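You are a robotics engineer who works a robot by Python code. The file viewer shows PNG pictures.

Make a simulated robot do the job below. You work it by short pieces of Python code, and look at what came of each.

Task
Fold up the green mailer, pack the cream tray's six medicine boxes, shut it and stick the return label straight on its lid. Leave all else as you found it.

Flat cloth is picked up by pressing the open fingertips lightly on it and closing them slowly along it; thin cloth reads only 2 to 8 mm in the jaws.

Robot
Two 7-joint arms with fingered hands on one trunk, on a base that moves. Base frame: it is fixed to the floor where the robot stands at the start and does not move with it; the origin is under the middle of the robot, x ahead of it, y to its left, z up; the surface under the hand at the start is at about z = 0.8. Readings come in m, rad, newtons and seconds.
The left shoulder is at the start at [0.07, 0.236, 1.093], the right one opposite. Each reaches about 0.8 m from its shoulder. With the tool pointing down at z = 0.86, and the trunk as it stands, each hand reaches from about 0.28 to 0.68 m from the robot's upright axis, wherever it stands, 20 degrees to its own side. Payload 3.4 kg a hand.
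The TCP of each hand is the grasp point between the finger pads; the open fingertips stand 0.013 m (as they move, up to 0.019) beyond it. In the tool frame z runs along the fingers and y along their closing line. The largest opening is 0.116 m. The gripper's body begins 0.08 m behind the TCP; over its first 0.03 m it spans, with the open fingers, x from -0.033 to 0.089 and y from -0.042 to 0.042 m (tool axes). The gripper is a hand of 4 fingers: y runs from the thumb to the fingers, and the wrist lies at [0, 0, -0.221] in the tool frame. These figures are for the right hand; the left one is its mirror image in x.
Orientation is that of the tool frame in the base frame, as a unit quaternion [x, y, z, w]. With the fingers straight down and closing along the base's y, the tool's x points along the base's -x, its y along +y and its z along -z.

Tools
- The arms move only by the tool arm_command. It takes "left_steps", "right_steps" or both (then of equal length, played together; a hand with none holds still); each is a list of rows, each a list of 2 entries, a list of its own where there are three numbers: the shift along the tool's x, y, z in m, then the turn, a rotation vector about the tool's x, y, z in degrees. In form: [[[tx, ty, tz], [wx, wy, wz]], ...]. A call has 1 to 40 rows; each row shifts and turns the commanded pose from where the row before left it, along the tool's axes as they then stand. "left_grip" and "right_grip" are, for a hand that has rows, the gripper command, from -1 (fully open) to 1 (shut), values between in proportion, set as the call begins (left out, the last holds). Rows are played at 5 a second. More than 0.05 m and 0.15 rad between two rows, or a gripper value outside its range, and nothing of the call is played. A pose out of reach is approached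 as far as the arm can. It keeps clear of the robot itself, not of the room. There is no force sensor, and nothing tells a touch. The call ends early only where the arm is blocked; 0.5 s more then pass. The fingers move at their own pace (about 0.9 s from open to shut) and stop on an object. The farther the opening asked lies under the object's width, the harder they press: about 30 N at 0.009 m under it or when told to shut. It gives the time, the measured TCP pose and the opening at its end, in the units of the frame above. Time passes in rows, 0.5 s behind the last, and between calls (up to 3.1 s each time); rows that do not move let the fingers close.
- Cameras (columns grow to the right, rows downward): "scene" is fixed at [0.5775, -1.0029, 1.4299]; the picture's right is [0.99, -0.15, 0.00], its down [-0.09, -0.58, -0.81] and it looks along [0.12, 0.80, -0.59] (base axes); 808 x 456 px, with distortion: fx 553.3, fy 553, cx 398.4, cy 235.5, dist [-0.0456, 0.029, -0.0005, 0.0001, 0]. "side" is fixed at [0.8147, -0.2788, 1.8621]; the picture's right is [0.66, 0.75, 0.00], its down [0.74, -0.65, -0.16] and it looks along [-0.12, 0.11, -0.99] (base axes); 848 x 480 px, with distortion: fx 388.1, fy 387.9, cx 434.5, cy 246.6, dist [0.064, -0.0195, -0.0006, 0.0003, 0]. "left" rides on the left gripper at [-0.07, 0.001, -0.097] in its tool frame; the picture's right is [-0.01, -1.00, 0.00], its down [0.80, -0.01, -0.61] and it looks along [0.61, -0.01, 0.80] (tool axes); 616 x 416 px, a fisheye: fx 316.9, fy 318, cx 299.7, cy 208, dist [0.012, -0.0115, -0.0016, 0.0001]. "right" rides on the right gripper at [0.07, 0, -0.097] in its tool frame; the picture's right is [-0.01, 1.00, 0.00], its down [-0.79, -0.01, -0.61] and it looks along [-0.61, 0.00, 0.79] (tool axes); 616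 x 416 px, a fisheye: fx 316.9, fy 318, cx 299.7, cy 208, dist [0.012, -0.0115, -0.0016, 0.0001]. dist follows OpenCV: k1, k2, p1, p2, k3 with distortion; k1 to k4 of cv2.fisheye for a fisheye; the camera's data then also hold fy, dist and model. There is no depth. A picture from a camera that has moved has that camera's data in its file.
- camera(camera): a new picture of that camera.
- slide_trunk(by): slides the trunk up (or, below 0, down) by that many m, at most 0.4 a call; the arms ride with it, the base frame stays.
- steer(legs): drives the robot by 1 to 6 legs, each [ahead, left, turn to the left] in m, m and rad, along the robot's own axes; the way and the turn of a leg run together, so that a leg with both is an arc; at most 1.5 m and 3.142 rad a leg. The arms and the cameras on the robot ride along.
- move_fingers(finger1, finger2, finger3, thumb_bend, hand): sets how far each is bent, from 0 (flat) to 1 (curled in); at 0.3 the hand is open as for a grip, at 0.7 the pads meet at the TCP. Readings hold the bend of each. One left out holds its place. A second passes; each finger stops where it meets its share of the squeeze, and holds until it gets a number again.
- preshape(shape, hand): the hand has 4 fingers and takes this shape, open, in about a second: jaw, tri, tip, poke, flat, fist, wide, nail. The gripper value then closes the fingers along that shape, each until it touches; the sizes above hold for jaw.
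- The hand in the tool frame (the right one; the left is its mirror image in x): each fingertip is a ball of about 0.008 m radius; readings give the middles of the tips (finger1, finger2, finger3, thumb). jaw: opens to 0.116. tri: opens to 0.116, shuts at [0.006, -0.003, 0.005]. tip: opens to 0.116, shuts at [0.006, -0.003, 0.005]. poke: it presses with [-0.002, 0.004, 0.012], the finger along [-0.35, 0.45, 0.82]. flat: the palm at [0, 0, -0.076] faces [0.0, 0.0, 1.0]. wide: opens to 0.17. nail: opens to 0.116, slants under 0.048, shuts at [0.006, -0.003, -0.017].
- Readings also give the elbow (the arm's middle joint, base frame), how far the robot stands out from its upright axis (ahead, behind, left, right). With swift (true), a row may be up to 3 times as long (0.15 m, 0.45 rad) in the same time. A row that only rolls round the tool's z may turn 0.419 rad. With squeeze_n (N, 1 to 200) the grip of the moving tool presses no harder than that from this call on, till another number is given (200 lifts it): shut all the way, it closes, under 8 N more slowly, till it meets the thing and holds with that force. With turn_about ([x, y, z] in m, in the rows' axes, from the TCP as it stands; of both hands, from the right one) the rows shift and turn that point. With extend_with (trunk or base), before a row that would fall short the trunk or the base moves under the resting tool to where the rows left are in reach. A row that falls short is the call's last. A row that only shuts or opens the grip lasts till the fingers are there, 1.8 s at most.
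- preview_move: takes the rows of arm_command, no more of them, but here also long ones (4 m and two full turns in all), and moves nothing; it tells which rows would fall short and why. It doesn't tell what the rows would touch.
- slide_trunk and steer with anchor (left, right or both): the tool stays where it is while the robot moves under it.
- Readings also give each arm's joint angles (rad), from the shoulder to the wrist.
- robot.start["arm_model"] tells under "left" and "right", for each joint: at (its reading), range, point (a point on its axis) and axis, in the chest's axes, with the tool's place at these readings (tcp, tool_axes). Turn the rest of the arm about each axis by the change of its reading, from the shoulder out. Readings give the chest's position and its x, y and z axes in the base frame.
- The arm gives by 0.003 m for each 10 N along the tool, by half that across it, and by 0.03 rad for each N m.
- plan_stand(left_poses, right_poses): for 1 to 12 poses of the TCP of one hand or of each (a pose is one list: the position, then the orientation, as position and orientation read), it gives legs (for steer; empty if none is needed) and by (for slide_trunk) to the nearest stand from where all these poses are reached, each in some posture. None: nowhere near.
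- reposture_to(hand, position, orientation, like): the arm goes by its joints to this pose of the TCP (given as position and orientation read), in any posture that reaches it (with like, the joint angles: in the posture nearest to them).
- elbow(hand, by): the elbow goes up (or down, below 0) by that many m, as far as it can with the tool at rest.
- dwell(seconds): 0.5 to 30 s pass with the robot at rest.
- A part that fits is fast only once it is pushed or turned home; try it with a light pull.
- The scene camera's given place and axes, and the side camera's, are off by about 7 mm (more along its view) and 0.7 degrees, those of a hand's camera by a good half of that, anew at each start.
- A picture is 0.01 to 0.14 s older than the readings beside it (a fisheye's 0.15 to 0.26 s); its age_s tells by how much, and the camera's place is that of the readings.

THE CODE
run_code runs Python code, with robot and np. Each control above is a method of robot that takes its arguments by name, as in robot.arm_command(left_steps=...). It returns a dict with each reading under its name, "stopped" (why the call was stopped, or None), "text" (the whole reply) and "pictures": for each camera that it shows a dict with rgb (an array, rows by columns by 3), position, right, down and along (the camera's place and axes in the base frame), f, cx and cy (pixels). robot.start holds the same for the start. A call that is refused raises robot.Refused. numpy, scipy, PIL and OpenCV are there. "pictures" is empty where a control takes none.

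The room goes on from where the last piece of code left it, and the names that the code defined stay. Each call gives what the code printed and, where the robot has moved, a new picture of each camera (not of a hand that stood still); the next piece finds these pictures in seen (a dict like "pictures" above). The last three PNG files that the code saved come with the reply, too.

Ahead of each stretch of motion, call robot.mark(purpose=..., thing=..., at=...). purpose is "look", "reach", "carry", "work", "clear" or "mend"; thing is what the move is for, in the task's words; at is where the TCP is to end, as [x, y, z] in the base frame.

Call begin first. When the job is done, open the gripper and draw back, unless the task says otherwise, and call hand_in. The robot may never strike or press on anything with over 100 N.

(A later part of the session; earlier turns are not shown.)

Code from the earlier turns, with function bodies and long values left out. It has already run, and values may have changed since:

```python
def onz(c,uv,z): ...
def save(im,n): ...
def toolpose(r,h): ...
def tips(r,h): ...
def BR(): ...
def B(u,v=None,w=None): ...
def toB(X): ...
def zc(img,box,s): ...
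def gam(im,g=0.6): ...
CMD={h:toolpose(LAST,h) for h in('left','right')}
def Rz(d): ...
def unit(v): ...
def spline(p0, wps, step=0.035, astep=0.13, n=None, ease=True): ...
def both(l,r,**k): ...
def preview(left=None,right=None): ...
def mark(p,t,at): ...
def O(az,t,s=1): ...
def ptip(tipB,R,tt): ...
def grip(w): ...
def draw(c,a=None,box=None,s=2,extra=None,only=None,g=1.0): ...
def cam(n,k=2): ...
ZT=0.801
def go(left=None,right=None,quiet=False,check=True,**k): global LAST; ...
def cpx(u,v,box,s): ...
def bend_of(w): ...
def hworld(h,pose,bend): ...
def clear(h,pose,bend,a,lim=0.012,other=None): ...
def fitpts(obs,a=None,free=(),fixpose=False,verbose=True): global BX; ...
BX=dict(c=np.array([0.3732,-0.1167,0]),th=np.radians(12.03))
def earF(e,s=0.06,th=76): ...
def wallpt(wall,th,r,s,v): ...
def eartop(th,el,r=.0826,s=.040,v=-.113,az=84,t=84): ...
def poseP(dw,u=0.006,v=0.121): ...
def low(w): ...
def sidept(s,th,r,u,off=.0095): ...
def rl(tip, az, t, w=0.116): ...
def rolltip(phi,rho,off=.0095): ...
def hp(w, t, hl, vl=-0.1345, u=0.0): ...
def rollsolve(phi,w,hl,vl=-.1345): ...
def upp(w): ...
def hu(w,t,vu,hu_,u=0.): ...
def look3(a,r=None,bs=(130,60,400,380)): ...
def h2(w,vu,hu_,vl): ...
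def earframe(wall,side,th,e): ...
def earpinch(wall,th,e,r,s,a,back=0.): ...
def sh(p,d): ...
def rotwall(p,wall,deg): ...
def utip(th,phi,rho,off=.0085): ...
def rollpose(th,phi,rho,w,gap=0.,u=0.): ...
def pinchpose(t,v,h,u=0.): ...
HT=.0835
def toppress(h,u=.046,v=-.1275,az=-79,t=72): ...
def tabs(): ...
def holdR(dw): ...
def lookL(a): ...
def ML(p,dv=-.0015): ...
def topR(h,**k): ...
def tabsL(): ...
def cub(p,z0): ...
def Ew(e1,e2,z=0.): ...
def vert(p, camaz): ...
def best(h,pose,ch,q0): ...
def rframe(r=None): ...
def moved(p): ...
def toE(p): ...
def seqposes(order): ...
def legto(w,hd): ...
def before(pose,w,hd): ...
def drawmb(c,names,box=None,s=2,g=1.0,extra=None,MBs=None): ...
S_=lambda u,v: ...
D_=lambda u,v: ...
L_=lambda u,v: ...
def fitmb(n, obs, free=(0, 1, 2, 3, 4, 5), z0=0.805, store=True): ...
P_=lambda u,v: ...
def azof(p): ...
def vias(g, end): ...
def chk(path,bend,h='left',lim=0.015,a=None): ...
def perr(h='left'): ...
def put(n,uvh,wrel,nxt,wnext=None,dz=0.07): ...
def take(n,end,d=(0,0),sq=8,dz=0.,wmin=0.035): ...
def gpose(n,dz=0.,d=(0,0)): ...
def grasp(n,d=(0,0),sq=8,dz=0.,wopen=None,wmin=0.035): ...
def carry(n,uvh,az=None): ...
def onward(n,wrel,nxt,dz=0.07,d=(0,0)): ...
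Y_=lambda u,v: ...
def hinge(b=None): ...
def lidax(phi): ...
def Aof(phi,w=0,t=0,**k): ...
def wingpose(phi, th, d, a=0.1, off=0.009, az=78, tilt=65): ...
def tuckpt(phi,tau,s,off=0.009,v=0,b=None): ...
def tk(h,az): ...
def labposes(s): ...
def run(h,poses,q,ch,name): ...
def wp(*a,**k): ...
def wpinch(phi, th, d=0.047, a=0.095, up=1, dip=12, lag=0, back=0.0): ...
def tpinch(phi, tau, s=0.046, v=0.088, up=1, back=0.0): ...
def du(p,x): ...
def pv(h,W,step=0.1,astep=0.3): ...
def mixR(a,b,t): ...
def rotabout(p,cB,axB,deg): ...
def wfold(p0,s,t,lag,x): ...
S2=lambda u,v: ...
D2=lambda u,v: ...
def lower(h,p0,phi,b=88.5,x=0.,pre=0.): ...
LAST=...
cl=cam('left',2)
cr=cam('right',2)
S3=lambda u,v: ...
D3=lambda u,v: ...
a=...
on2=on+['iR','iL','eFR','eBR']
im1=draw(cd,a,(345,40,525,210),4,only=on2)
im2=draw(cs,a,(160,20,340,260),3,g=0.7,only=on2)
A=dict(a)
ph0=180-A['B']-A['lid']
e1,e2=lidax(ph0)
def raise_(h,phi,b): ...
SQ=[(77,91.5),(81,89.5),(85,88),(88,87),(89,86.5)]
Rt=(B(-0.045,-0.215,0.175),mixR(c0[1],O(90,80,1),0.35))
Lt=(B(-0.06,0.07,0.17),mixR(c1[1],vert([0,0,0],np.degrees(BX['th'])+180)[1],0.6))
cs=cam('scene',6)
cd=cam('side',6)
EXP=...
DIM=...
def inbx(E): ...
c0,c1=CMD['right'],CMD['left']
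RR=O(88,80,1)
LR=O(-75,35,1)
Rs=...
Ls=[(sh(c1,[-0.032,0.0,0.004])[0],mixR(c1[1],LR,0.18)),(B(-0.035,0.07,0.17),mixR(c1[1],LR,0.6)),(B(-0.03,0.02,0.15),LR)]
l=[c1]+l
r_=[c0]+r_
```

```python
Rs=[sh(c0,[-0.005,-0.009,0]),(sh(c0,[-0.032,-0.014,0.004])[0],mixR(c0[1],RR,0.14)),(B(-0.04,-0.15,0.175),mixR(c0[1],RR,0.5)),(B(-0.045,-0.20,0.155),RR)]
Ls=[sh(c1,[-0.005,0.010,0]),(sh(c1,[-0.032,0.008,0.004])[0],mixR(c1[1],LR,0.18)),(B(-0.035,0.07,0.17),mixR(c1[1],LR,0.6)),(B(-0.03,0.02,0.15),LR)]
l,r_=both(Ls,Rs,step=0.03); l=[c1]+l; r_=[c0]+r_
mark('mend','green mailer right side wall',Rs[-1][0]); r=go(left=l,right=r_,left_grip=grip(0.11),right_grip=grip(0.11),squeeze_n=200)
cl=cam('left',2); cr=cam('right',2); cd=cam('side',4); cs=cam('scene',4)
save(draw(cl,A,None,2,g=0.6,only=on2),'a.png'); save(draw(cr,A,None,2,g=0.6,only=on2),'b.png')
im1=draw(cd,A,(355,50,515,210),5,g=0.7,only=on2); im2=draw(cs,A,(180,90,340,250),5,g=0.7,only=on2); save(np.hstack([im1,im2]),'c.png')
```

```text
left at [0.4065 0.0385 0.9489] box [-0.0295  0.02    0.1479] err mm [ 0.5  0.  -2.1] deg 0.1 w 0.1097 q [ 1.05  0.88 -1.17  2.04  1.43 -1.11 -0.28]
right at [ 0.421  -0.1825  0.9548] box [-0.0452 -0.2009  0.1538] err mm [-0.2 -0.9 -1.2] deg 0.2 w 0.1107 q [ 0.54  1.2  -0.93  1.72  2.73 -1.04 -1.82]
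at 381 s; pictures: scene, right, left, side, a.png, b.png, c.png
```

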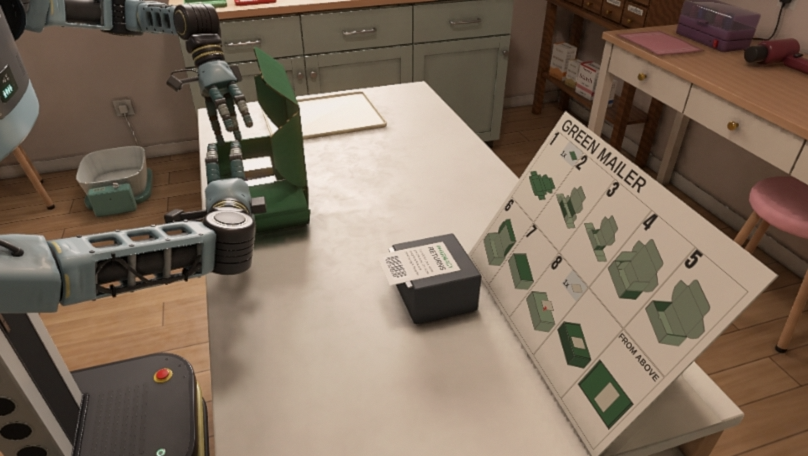

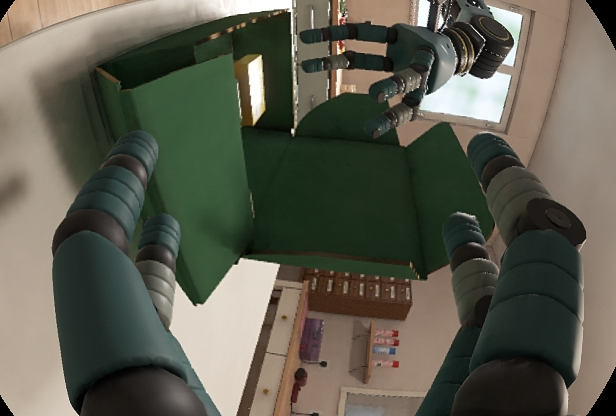

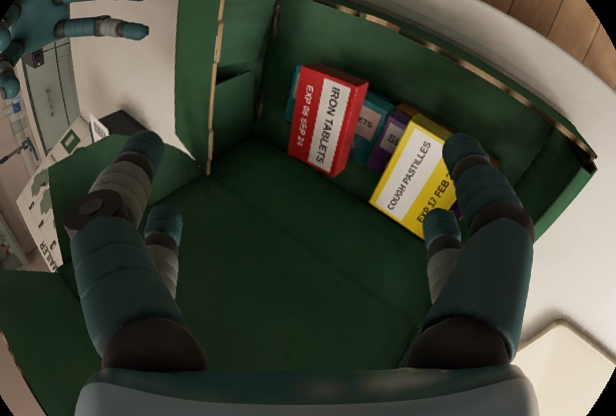

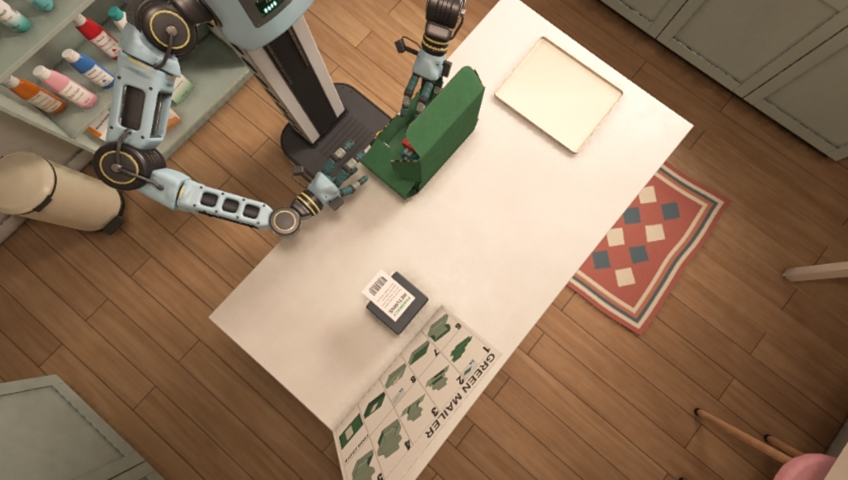

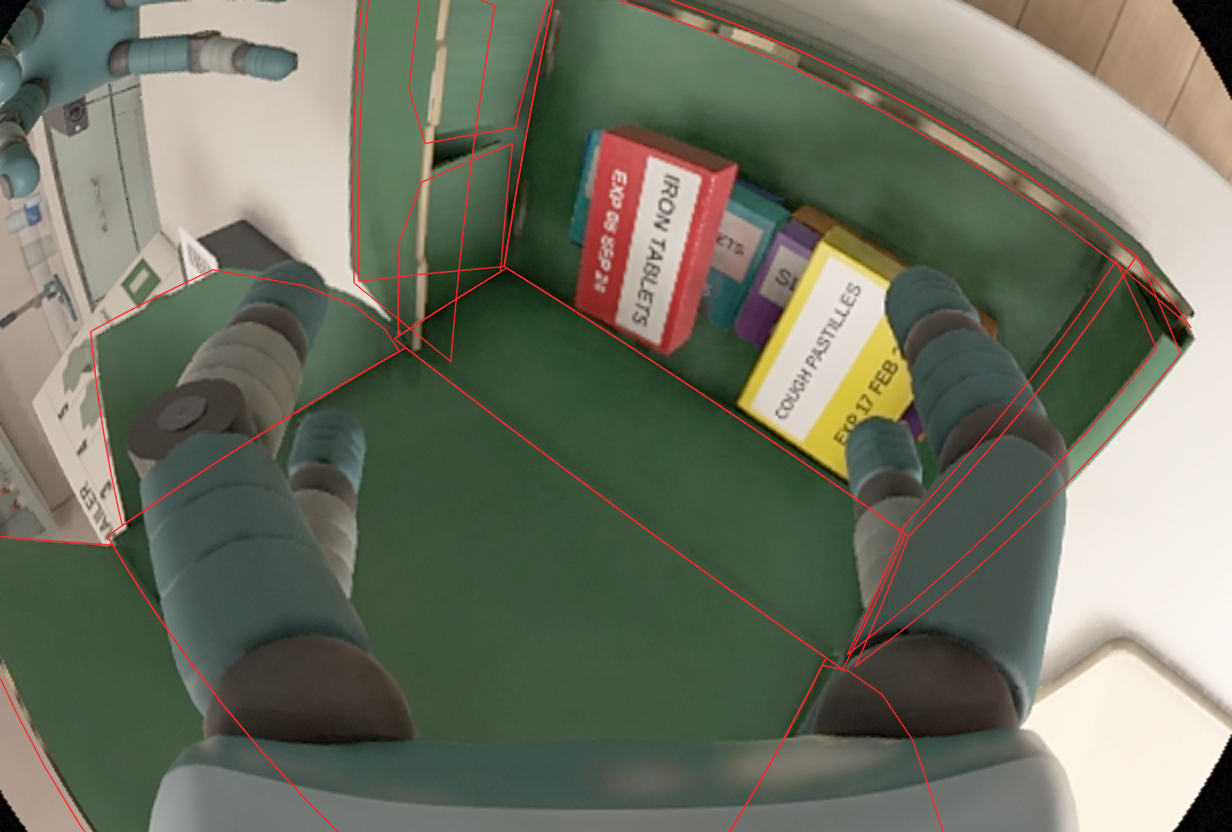

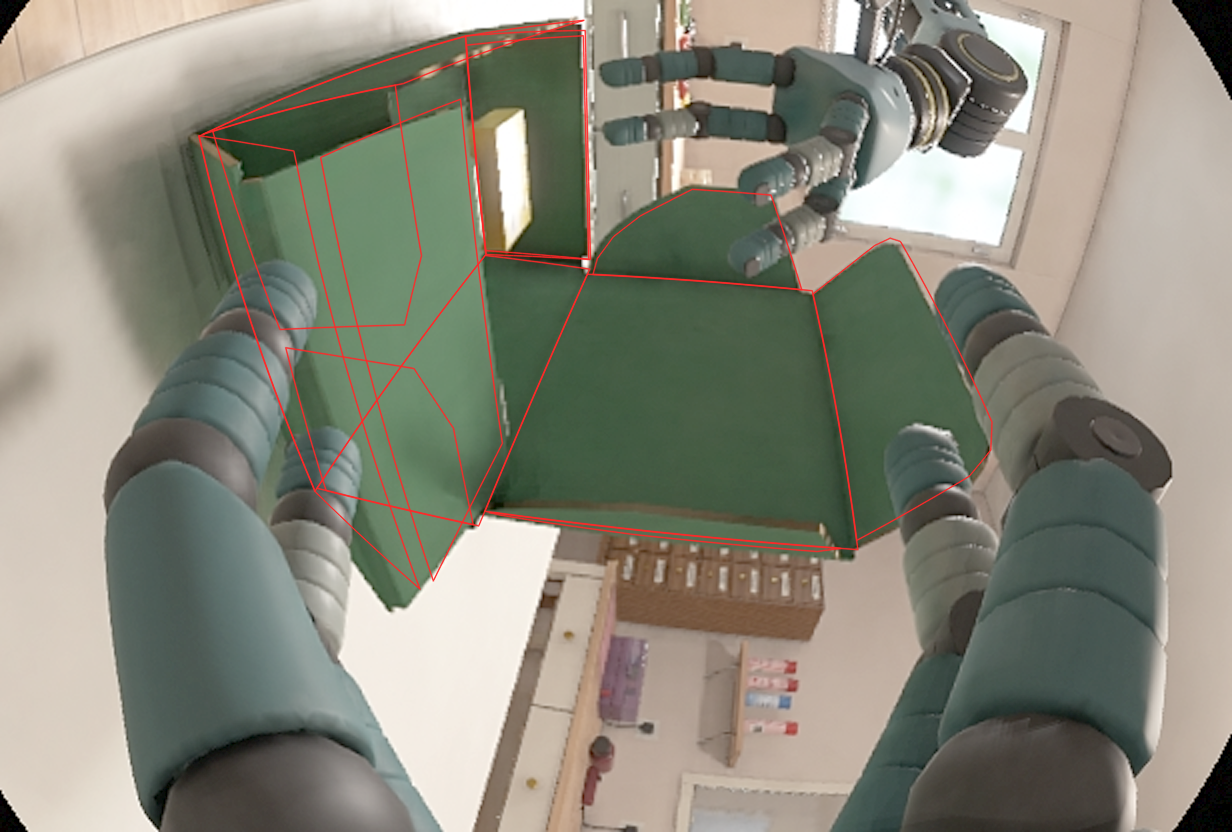

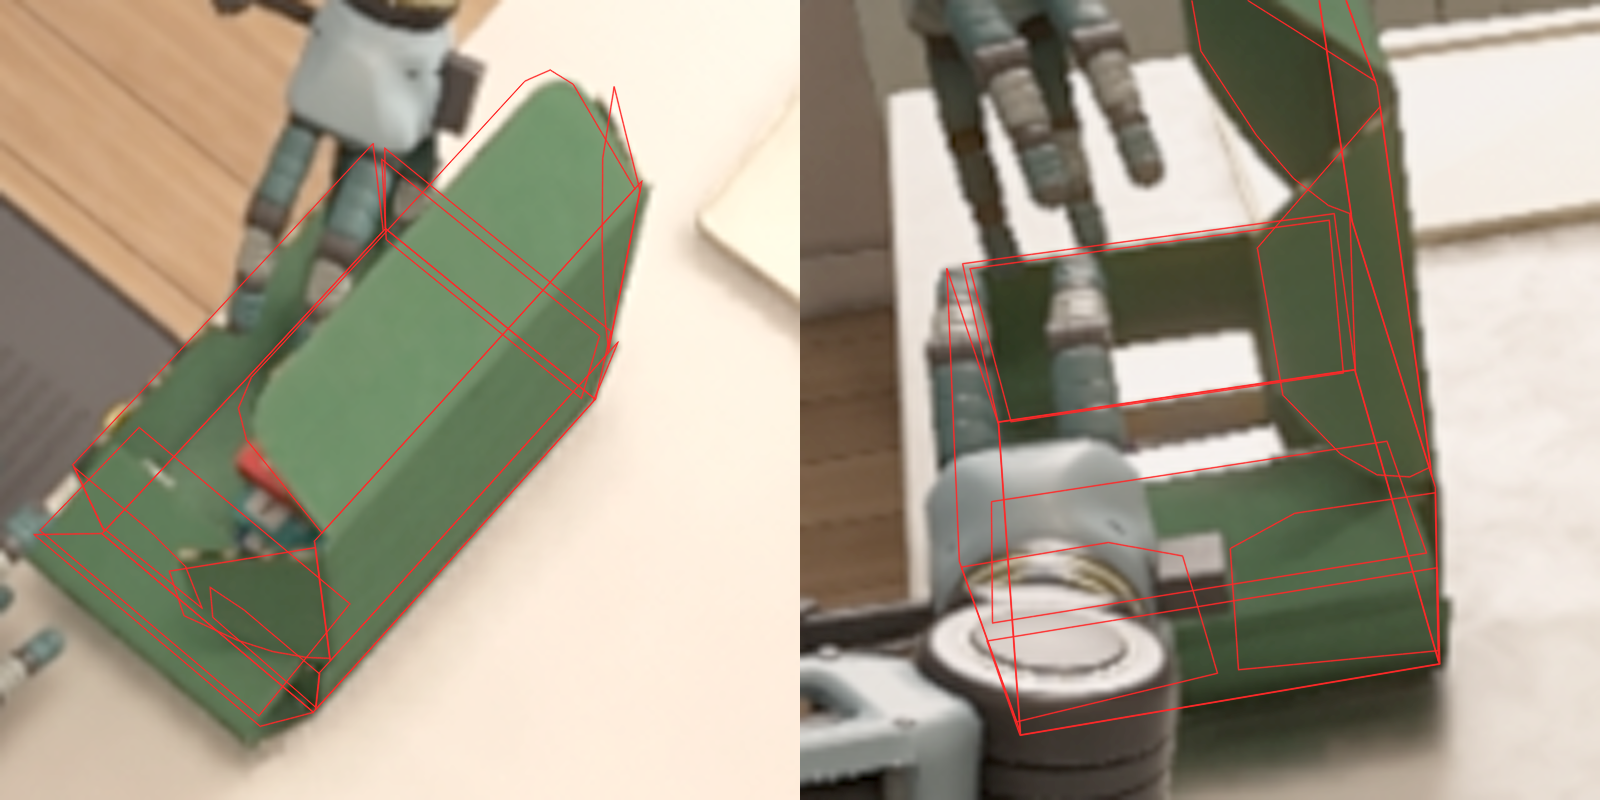

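```python
A.update(oR=54,iR=112,wL=52,wR=52,tuck=46)
A=fitpts([(cr,L_(240,181),'oR',1),(cr,L_(394,610),'oR',2),(cr,L_(464,102),'iR',1),(cr,L_(506,437),'iR',2),(cl,L_(417,348),'iR',2),(cr,L_(194,136),'oR',0),(cr,L_(580,20),'F',2),(cl,L_(1192,316),'F',2),(cl,L_(505,268),'base',1),(cr,L_(853,556),'lid',1),(cr,L_(812,293),'lid',2),(cl,L_(112,543),'lid',1),(cr,L_(826,526),'wR',5),(cr,L_(772,197),'wL',5),(cl,L_(92,331),'wR',5),(cr,L_(587,268),'B',2),(cs,np.ravel(cpx(1446-800,668,(180,90),5)),'oR',3)],A,free=('oR','iR','B','lid','wL','wR','F'))
for n,h,pts in[('red',0.048,[(607,131),(716,176),(667,353),(574,305)]),('teal',0.0306,[(590,131),(570,241),(778,223),(728,328)]),('purple',0.033,[(782,231),(737,331),(926,440)]),('yellow',0.049,[(822,238),(738,405)]),('orange',0.021,[(806,207),(995,322)])]:
    X=toB(onz(cl,np.array([L_(*p) for p in pts]),ZT+h)); print(n,np.round(X[:,:2],4).tolist(),'dist from fold',np.round(np.hypot(X[:,1]+0.119,0.081-h),4).min())
save(draw(cl,A,(200,0,616,260),3,g=0.6,only=on2),'a.png'); save(draw(cr,A,(70,0,480,320),3,g=0.6,only=on2),'b.png')
```

```text
pose [0.4362 0.0207 0.    ] 8.63 {'F': 87.2, 'B': 83.4, 'lid': 6.5, 'eFL': 90.0, 'eFR': 90.0, 'eBL': 90.0, 'eBR': 90.0, 'oR': 53.3, 'iR': 114.7, 'oL': 90.0, 'iL': 180.0, 'wL': 45.4, 'wR': 57.6, 'tuck': 46.0} res mm [3.3 2.3 1.1 9.9 2.9 0.5 2.1 1.7 2.3 0.6 0.9 0.9 2.1 0.6 2.3 1.8 3.7]
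red [[-0.0341, -0.0513], [-0.0364, -0.0079], [0.0368, -0.003], [0.0412, -0.0479]] dist from fold 0.0754
teal [[-0.0239, -0.0692], [0.0265, -0.0672], [-0.0244, 0.0127], [0.0241, 0.0109]] dist from fold 0.0708
purple [[-0.0236, 0.0156], [0.0215, 0.0151], [0.0165, 0.0965]] dist from fold 0.1425
yellow [[-0.0352, 0.0316], [0.0387, 0.0307]] dist from fold 0.1531
orange [[-0.0311, 0.0175], [-0.0313, 0.0939]] dist from fold 0.1491
at 381 s; pictures: a.png, b.png
```

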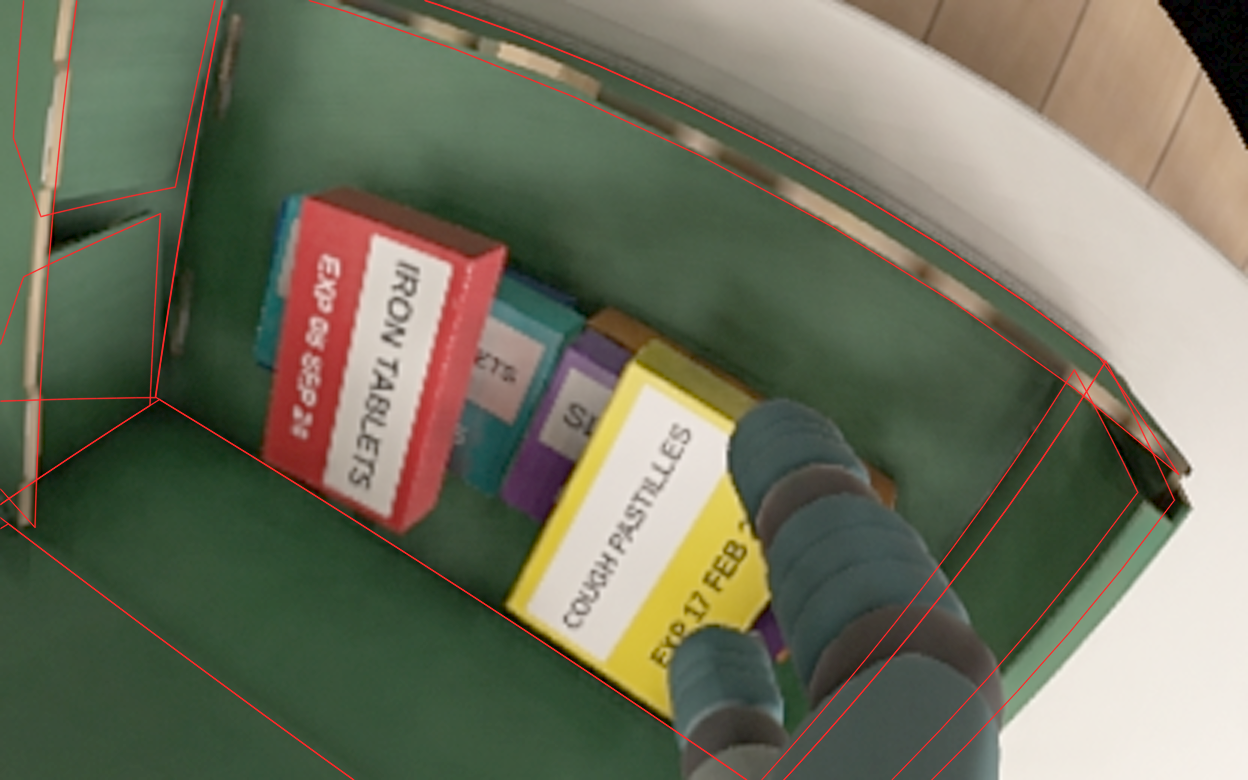

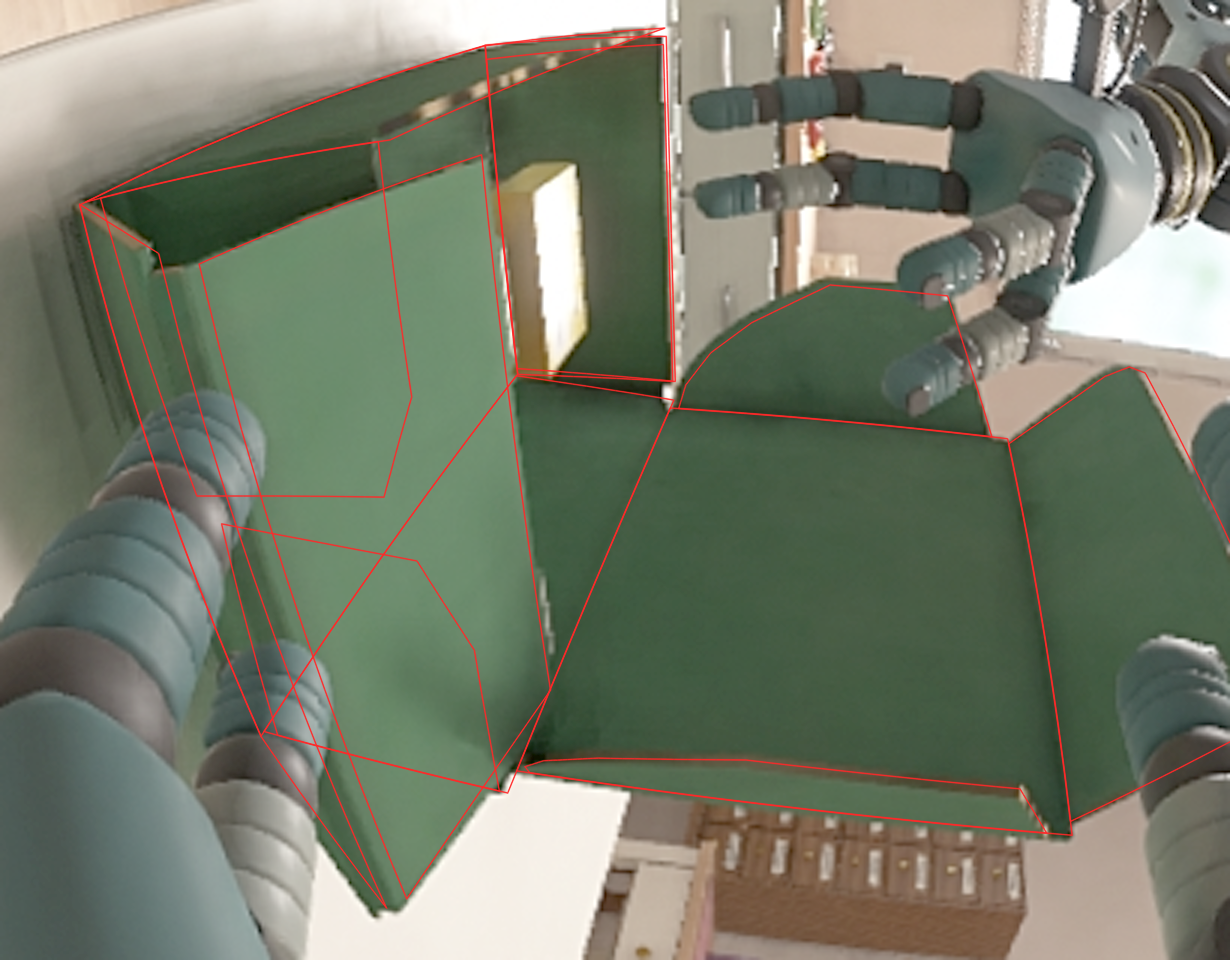

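```python
A.update(iR=114.7,oR=53.3,B=84,lid=6,F=86)
MBI={'blue':(0,-0.029,90,0.003),'teal':(0.001,-0.028,89,0.016),'red':(0.002,-0.0275,3,0.0306),'orange':(0,0.057,90,0.003),'purple':(-0.001,0.056,90,0.021),'yellow':(0.002,0.056,0,0.033)}
def cclear(h,pose,bend,E,lim=0.008):
    X,rad,N=hworld(h,pose,bend); out=[]
    for n,(u,v,yw,h0) in E.items():
        d=np.array(DIM[n])/2; q=np.abs((X-[u,v,h0+d[2]])@Rz(yw))-d; dist=np.linalg.norm(np.maximum(q,0),axis=1)+np.minimum(q.max(1),0)-rad; i=dist.argmin()
        if dist[i]<lim: out.append('%s~%s %.0f'%(n,N[i],dist[i]*1000))
    return '; '.join(out)
z=unit(np.array([np.tan(np.radians(4.5)),-np.tan(np.radians(8)),-1.])); x=np.array([0,-1.,0]); x=unit(x-z*(x@z)); RP=BR()@np.c_[x,np.cross(z,x),z]
def nudge(v,h,u=0.001): return ptip([u,v,h],RP,[0.019,0,0.0047])
bP=[0.37,0.65,0.65,0.37]
Lp=[nudge(-0.055,0.125,-0.006),nudge(-0.064,0.087),nudge(-0.074,0.055),nudge(-0.0815,0.026)]
path=spline(CMD['left'],Lp,step=0.03)
for p in path: print(np.round(toB(p[0]),3),clear('left',p,bP,A,0.010,other=('right',toolpose(LAST,'right'),0.32)),'|',cclear('left',p,bP,MBI))
preview(left=path+[nudge(-0.063,0.026)])
# right-hand roll
UR=-0.041; w=0.06
def lowpose(th,r,t,gap=0.): return ptip(sidept(-1,th,r,UR,0.0102+gap),O(90,t,1),low(w))
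Rs=[lowpose(53.3,0.056,74,0.012),lowpose(58,0.05,70),lowpose(67,0.046,61),lowpose(77,0.040,51),lowpose(86,0.035,42),rollpose(88,116,0.047,w,u=UR),hu(.06,24,-.080,.063,UR)]
for th,p in zip([53.3,58,67,77,86,88,88],Rs): print(th,np.round(toB(p[0]+p[1]@low(w)),3),np.round(toB(p[0]+p[1]@upp(w)),3),clear('right',p,bend_of(w),dict(A,oR=th,iR=115),0.008))
pre=(B(UR,-0.235,0.085),O(90,78,1))
preview(right=spline(CMD['right'],[pre]+Rs+[hu(.032,10,-.099,.044,UR),pinchpose(10,-.1235,.038,u=UR)],step=0.035));
```

```text
[-0.027  0.021  0.15 ]  | 
[-0.027  0.019  0.15 ]  | 
[-0.027  0.017  0.15 ]  | 
[-0.026  0.014  0.149]  | 
[-0.026  0.011  0.149]  | 
[-0.025  0.007  0.148]  | 
[-0.024  0.004  0.147]  | 
[-0.022 -0.     0.146]  | 
[-0.021 -0.004  0.144]  | 
[-0.019 -0.009  0.143]  | 
[-0.017 -0.013  0.14 ]  | 
[-0.015 -0.018  0.138]  | 
[-0.012 -0.023  0.135]  | 
[-0.01  -0.028  0.132]  | 
[-0.008 -0.033  0.129]  | 
[-0.004 -0.038  0.118]  | 
[ 0.001 -0.045  0.086] tuck~wrist 9 | 
[ 0.001 -0.054  0.059] tuck~wrist 8 | 
[ 0.001 -0.06   0.038]  | teal~f2.tip 4; red~f4.2 7
[ 0.001 -0.062  0.028] base~f1.tip 6; iR~f3.0 10; table~f1.tip 8 | blue~f2.tip 6; teal~f3.2 5; red~f4.1 6
every row is in reach
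left fingertips at the last pose, as now bent (base frame): [[0.38, -0.013, 0.817], [0.385, -0.051, 0.821], [0.509, -0.032, 0.831], [0.504, 0.005, 0.826]]
53.3 [-0.041 -0.176  0.034] [-0.041 -0.155  0.107] 
58 [-0.041 -0.16   0.039] [-0.041 -0.134  0.11 ] oR~f4.tip 3; oR~f3.tip 3
67 [-0.041 -0.152  0.04 ] [-0.041 -0.115  0.107] oR~f4.tip 3; oR~f3.tip 3
77 [-0.041 -0.143  0.039] [-0.041 -0.096  0.098] oR~f4.tip 3; oR~f3.tip 3
86 [-0.041 -0.137  0.036] [-0.041 -0.081  0.087] eFR~f3.tip 7; eFR~f4.tip 7; oR~f4.tip 3; oR~f3.tip 3
88 [-0.041 -0.136  0.026] [-0.041 -0.076  0.073] eFR~f3.tip 6; eFR~f4.tip 6; oR~f4.tip 3; oR~f3.tip 3; iR~f1.tip 0; iR~f2.tip 0
88 [-0.041 -0.149  0.032] [-0.041 -0.08   0.063] iR~f1.2 -6; iR~f2.2 -6
every row is in reach
right fingertips at the last pose, as now bent (base frame): [[0.386, -0.048, 0.847], [0.424, -0.042, 0.847], [0.443, -0.165, 0.825], [0.405, -0.171, 0.825]]
at 381 s; pictures: scene, side
```

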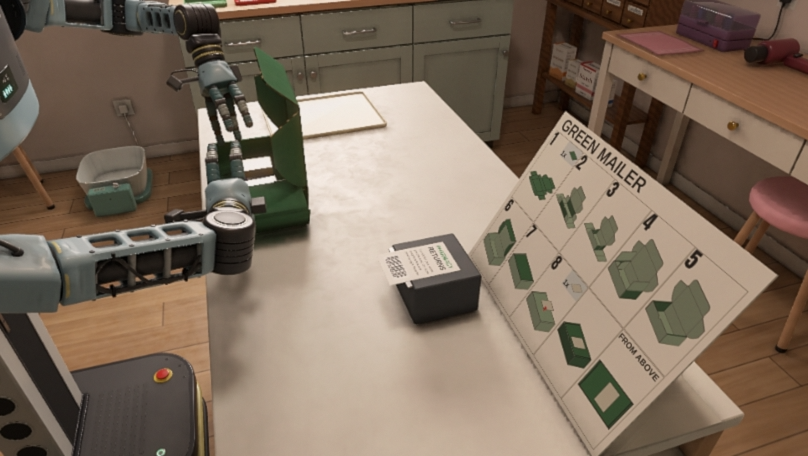

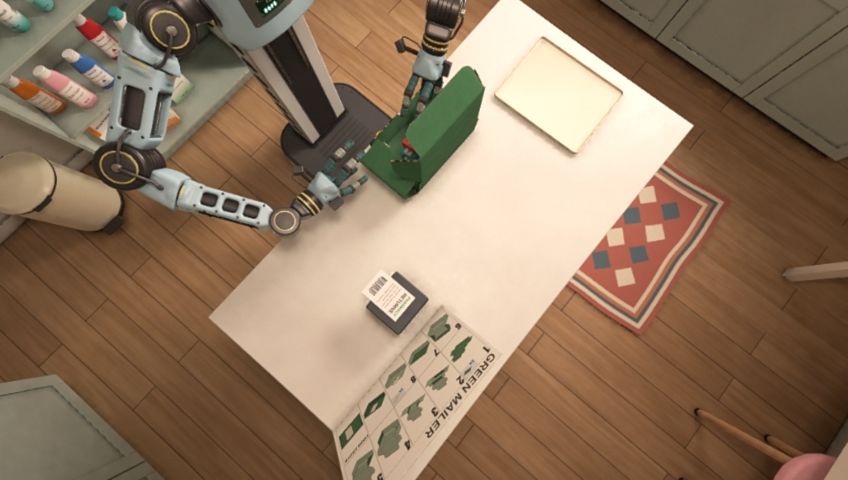

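```python
z=unit(np.array([np.tan(np.radians(5.3)),-np.tan(np.radians(8)),-1.])); x=np.array([0,-1.,0]); x=unit(x-z*(x@z)); RP=BR()@np.c_[x,np.cross(z,x),z]
Lp=[nudge(-0.055,0.125,-0.008),nudge(-0.064,0.087,-0.003),nudge(-0.074,0.055,0.0),nudge(-0.0815,0.027,0.001)]
mark('mend','medicine boxes in the green mailer',nudge(-0.063,0.027)[0])
r=robot.move_fingers(finger1=0.36,finger2=0.65,finger3=0.65,thumb_bend=0.36,hand='left'); LAST=r
r=go(left=spline(CMD['left'],Lp,step=0.03,astep=0.145)); print(np.round(toB(tips(r,'left')),4))
cl0=cam('left',2); T=toB(tips(r,'left')); v0=T[1:3,1].mean()
if abs(T[1:3,2].mean()-0.027)>0.005: raise RuntimeError('not down')
dv=-0.0625-v0; p=CMD['left']
r=go(left=[sh(p,[0,dv*f,0]) for f in(0.3,0.65,0.9,1)]); print(np.round(toB(tips(r,'left')),4))
cl=cam('left',2); cr=cam('right',2); cs=cam('scene',3); cd=cam('side',3)
save(np.hstack([draw(cl0,A,None,1.3,g=0.6,only=on2),draw(cl,A,None,1.3,g=0.6,only=on2)]),'a.png'); save(draw(cr,A,(70,0,480,320),3,g=0.6,only=on2),'b.png')
```

```text
left at [ 0.4461 -0.0394  0.8297] box [ 0.0008 -0.0609  0.0287] err mm [-0.   1.1 -0.3] deg 0.4 w 0.1 q [ 1.2   0.25 -1.56  1.46  1.18 -1.3  -1.92]
[[-0.055  -0.0427  0.0161]
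 [-0.0136 -0.0811  0.024 ]
 [ 0.0162 -0.0804  0.0274]
 [ 0.0583 -0.0429  0.0263]]
left at [ 0.4438 -0.0223  0.829 ] box [ 0.0011 -0.0437  0.028 ] err mm [ 0.3  0.1 -1. ] deg 0.2 w 0.1 q [ 1.2   0.31 -1.55  1.51  1.18 -1.3  -1.93]
[[-0.0547 -0.0256  0.0152]
 [-0.0152 -0.0632  0.0244]
 [ 0.0166 -0.0631  0.0268]
 [ 0.0586 -0.0256  0.0257]]
at 388 s; pictures: scene, left, side, a.png, b.png
```

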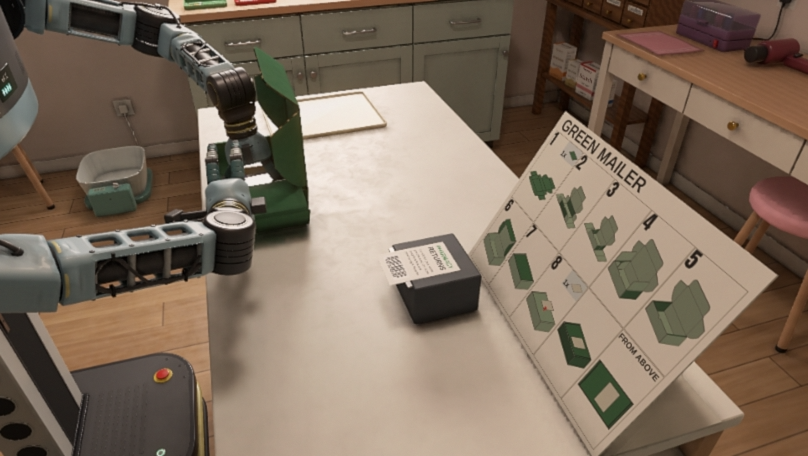

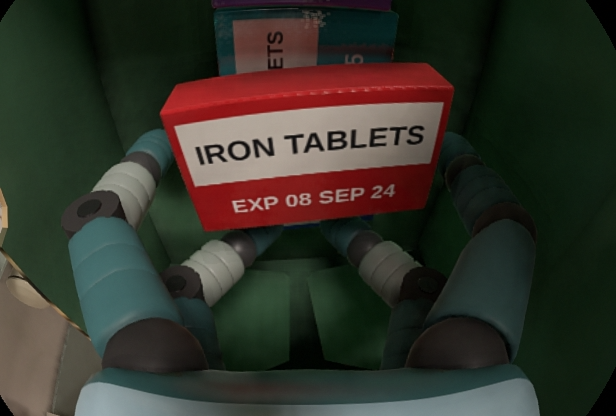

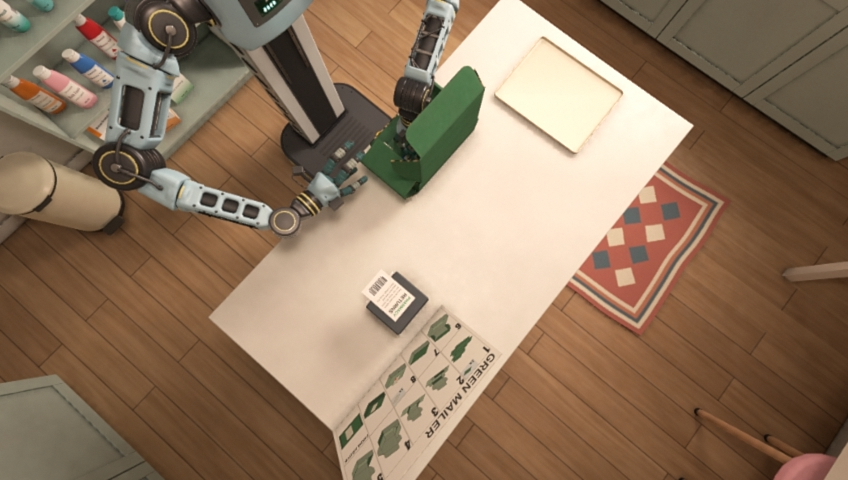

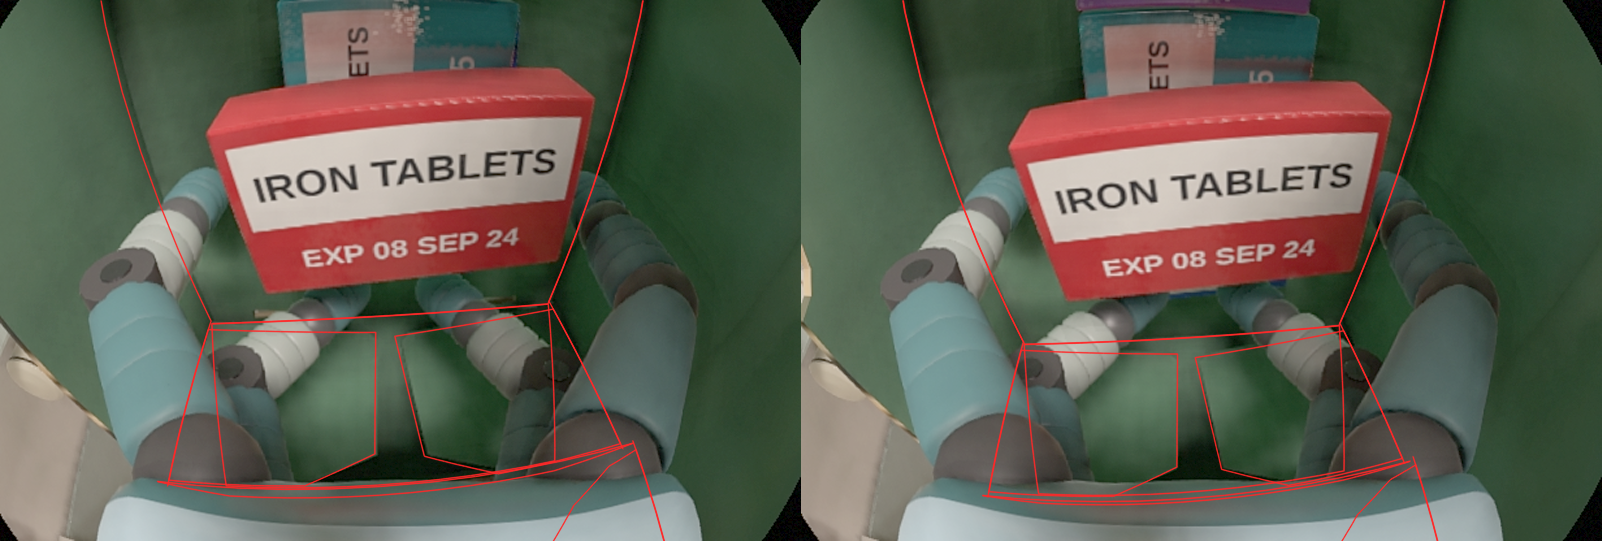

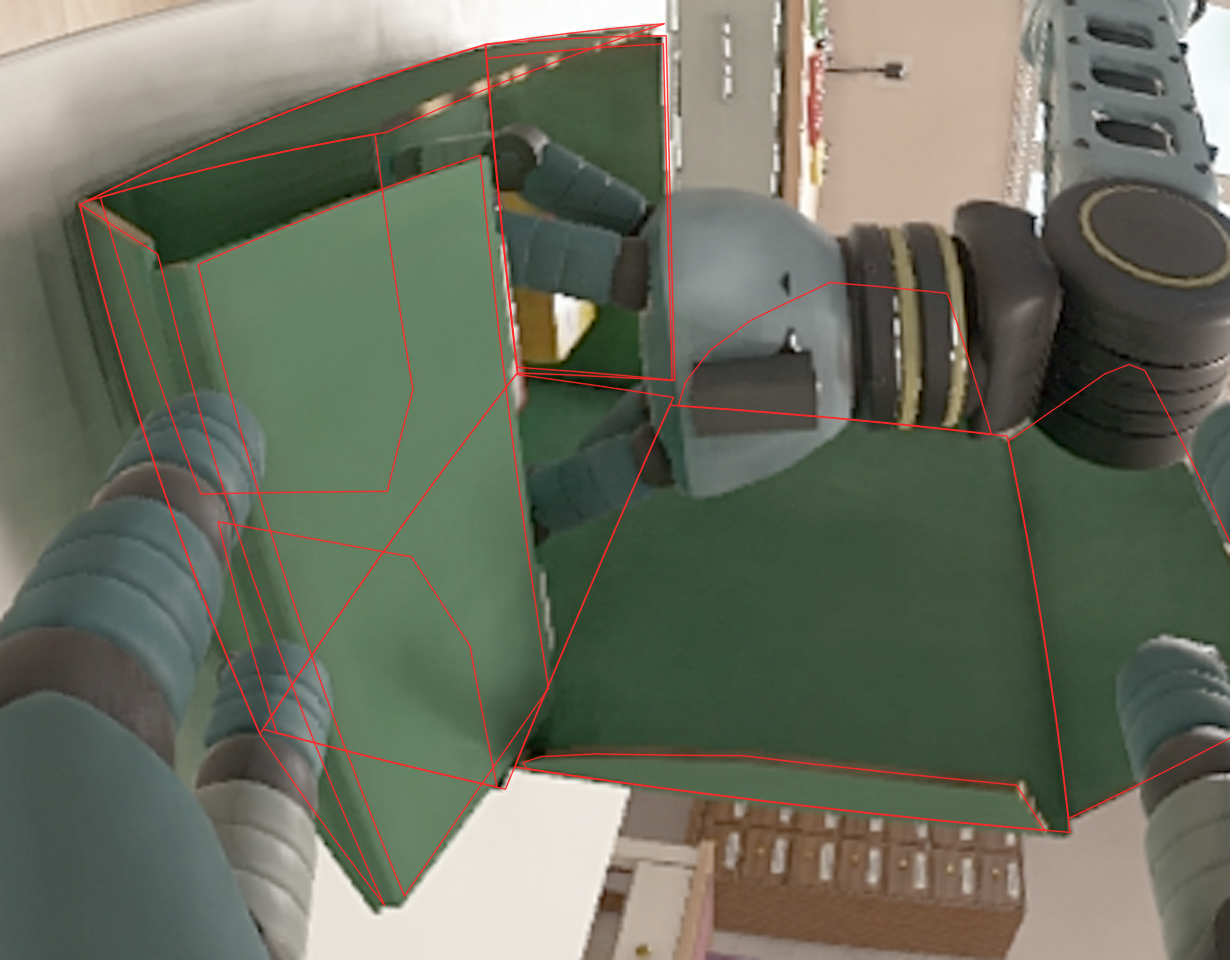

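```python
for n in('teal','red'): u,v,y,h=MBI[n]; MBI[n]=(u,v+0.013,y,h)
for n in('orange','purple','yellow'): u,v,y,h=MBI[n]; MBI[n]=(u,v+0.009,y,h)
def lpress(h,u=-0.025,v=0.1215): return ptip([u,v,h],O(-88,4,1),[0,0,0.004])
c1=CMD['left']; lpz=lpress(HT+0.020)
Ls=[sh(c1,[0,-0.005,0.003]),sh(c1,[-0.004,0.002,0.045]),(B(-0.015,-0.015,0.118),mixR(c1[1],lpz[1],0.12)),(B(-0.025,0.075,0.13),mixR(c1[1],lpz[1],0.65)),lpress(HT+0.036,v=0.118),lpz]
l=spline(c1,Ls,step=0.035,astep=0.145)
pre=(B(UR,-0.225,0.095),O(90,78,1)); R0=lowpose(53.3,0.056,74,0.012)
r_=spline(CMD['right'],[pre,R0],n=len(l)-4)
for i,p in enumerate(l):
    s=clear('left',p,bP if i<4 else 0.69,A,0.008,other=('right',(([CMD['right']]*4+r_)[i]),0.49))+'|'+cclear('left',p,bP if i<4 else 0.69,MBI,0.004)
    if s!='|': print(i,np.round(toB(p[0]),3),s)
chk(r_,bend_of(0.06),'right',0.008); preview(l,[CMD['right']]*4+r_)
mark('mend','green mailer left wall top',lpz[0])
go(left=l[:4],quiet=True)
r=go(left=l[4:],right=r_,left_grip=grip(0.002),right_grip=grip(0.06),squeeze_n=200)
print(np.round(toB(tips(r,'left')),4),np.round(toB(tips(r,'right')),4))
cl=cam('left',2); cr=cam('right',2)
save(draw(cl,A,None,2,g=0.6,only=on2,extra=tips(r,'left')),'a.png'); save(draw(cr,A,None,2,g=0.6,only=on2),'b.png')
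```

```text
rows 11 forearm clearance 0.176
every row is in reach
left fingertips at the last pose, as now bent (base frame): [[0.386, 0.078, 0.907], [0.416, 0.125, 0.904], [0.41, 0.155, 0.902], [0.364, 0.19, 0.899]]
right fingertips at the last pose, as now bent (base frame): [[0.4, -0.134, 0.931], [0.437, -0.128, 0.931], [0.442, -0.162, 0.81], [0.405, -0.168, 0.81]]
left at [0.3949 0.1381 0.9091] box [-0.0232  0.1223  0.1081] err mm [1.8 0.5 0.6] deg 0.3 w 0.0131 q [ 1.21  0.82 -1.33  1.89  1.36 -1.56 -0.5 ]
right at [ 0.4215 -0.1528  0.8703] box [-0.0405 -0.1693  0.0693] err mm [ 0.5  0.8 -2.2] deg 0.3 w 0.059 q [ 0.43  0.95 -0.84  1.53  2.41 -1.09 -1.77]
[[-0.0415  0.1009  0.1038]
 [-0.0033  0.1162  0.1037]
 [-0.0042  0.1297  0.1015]
 [-0.0437  0.1411  0.1014]] [[-0.0591 -0.1554  0.1042]
 [-0.0213 -0.1558  0.1041]
 [-0.021  -0.1747  0.0314]
 [-0.0598 -0.1748  0.031 ]]
at 392 s; pictures: scene, right, left, side, a.png, b.png
```

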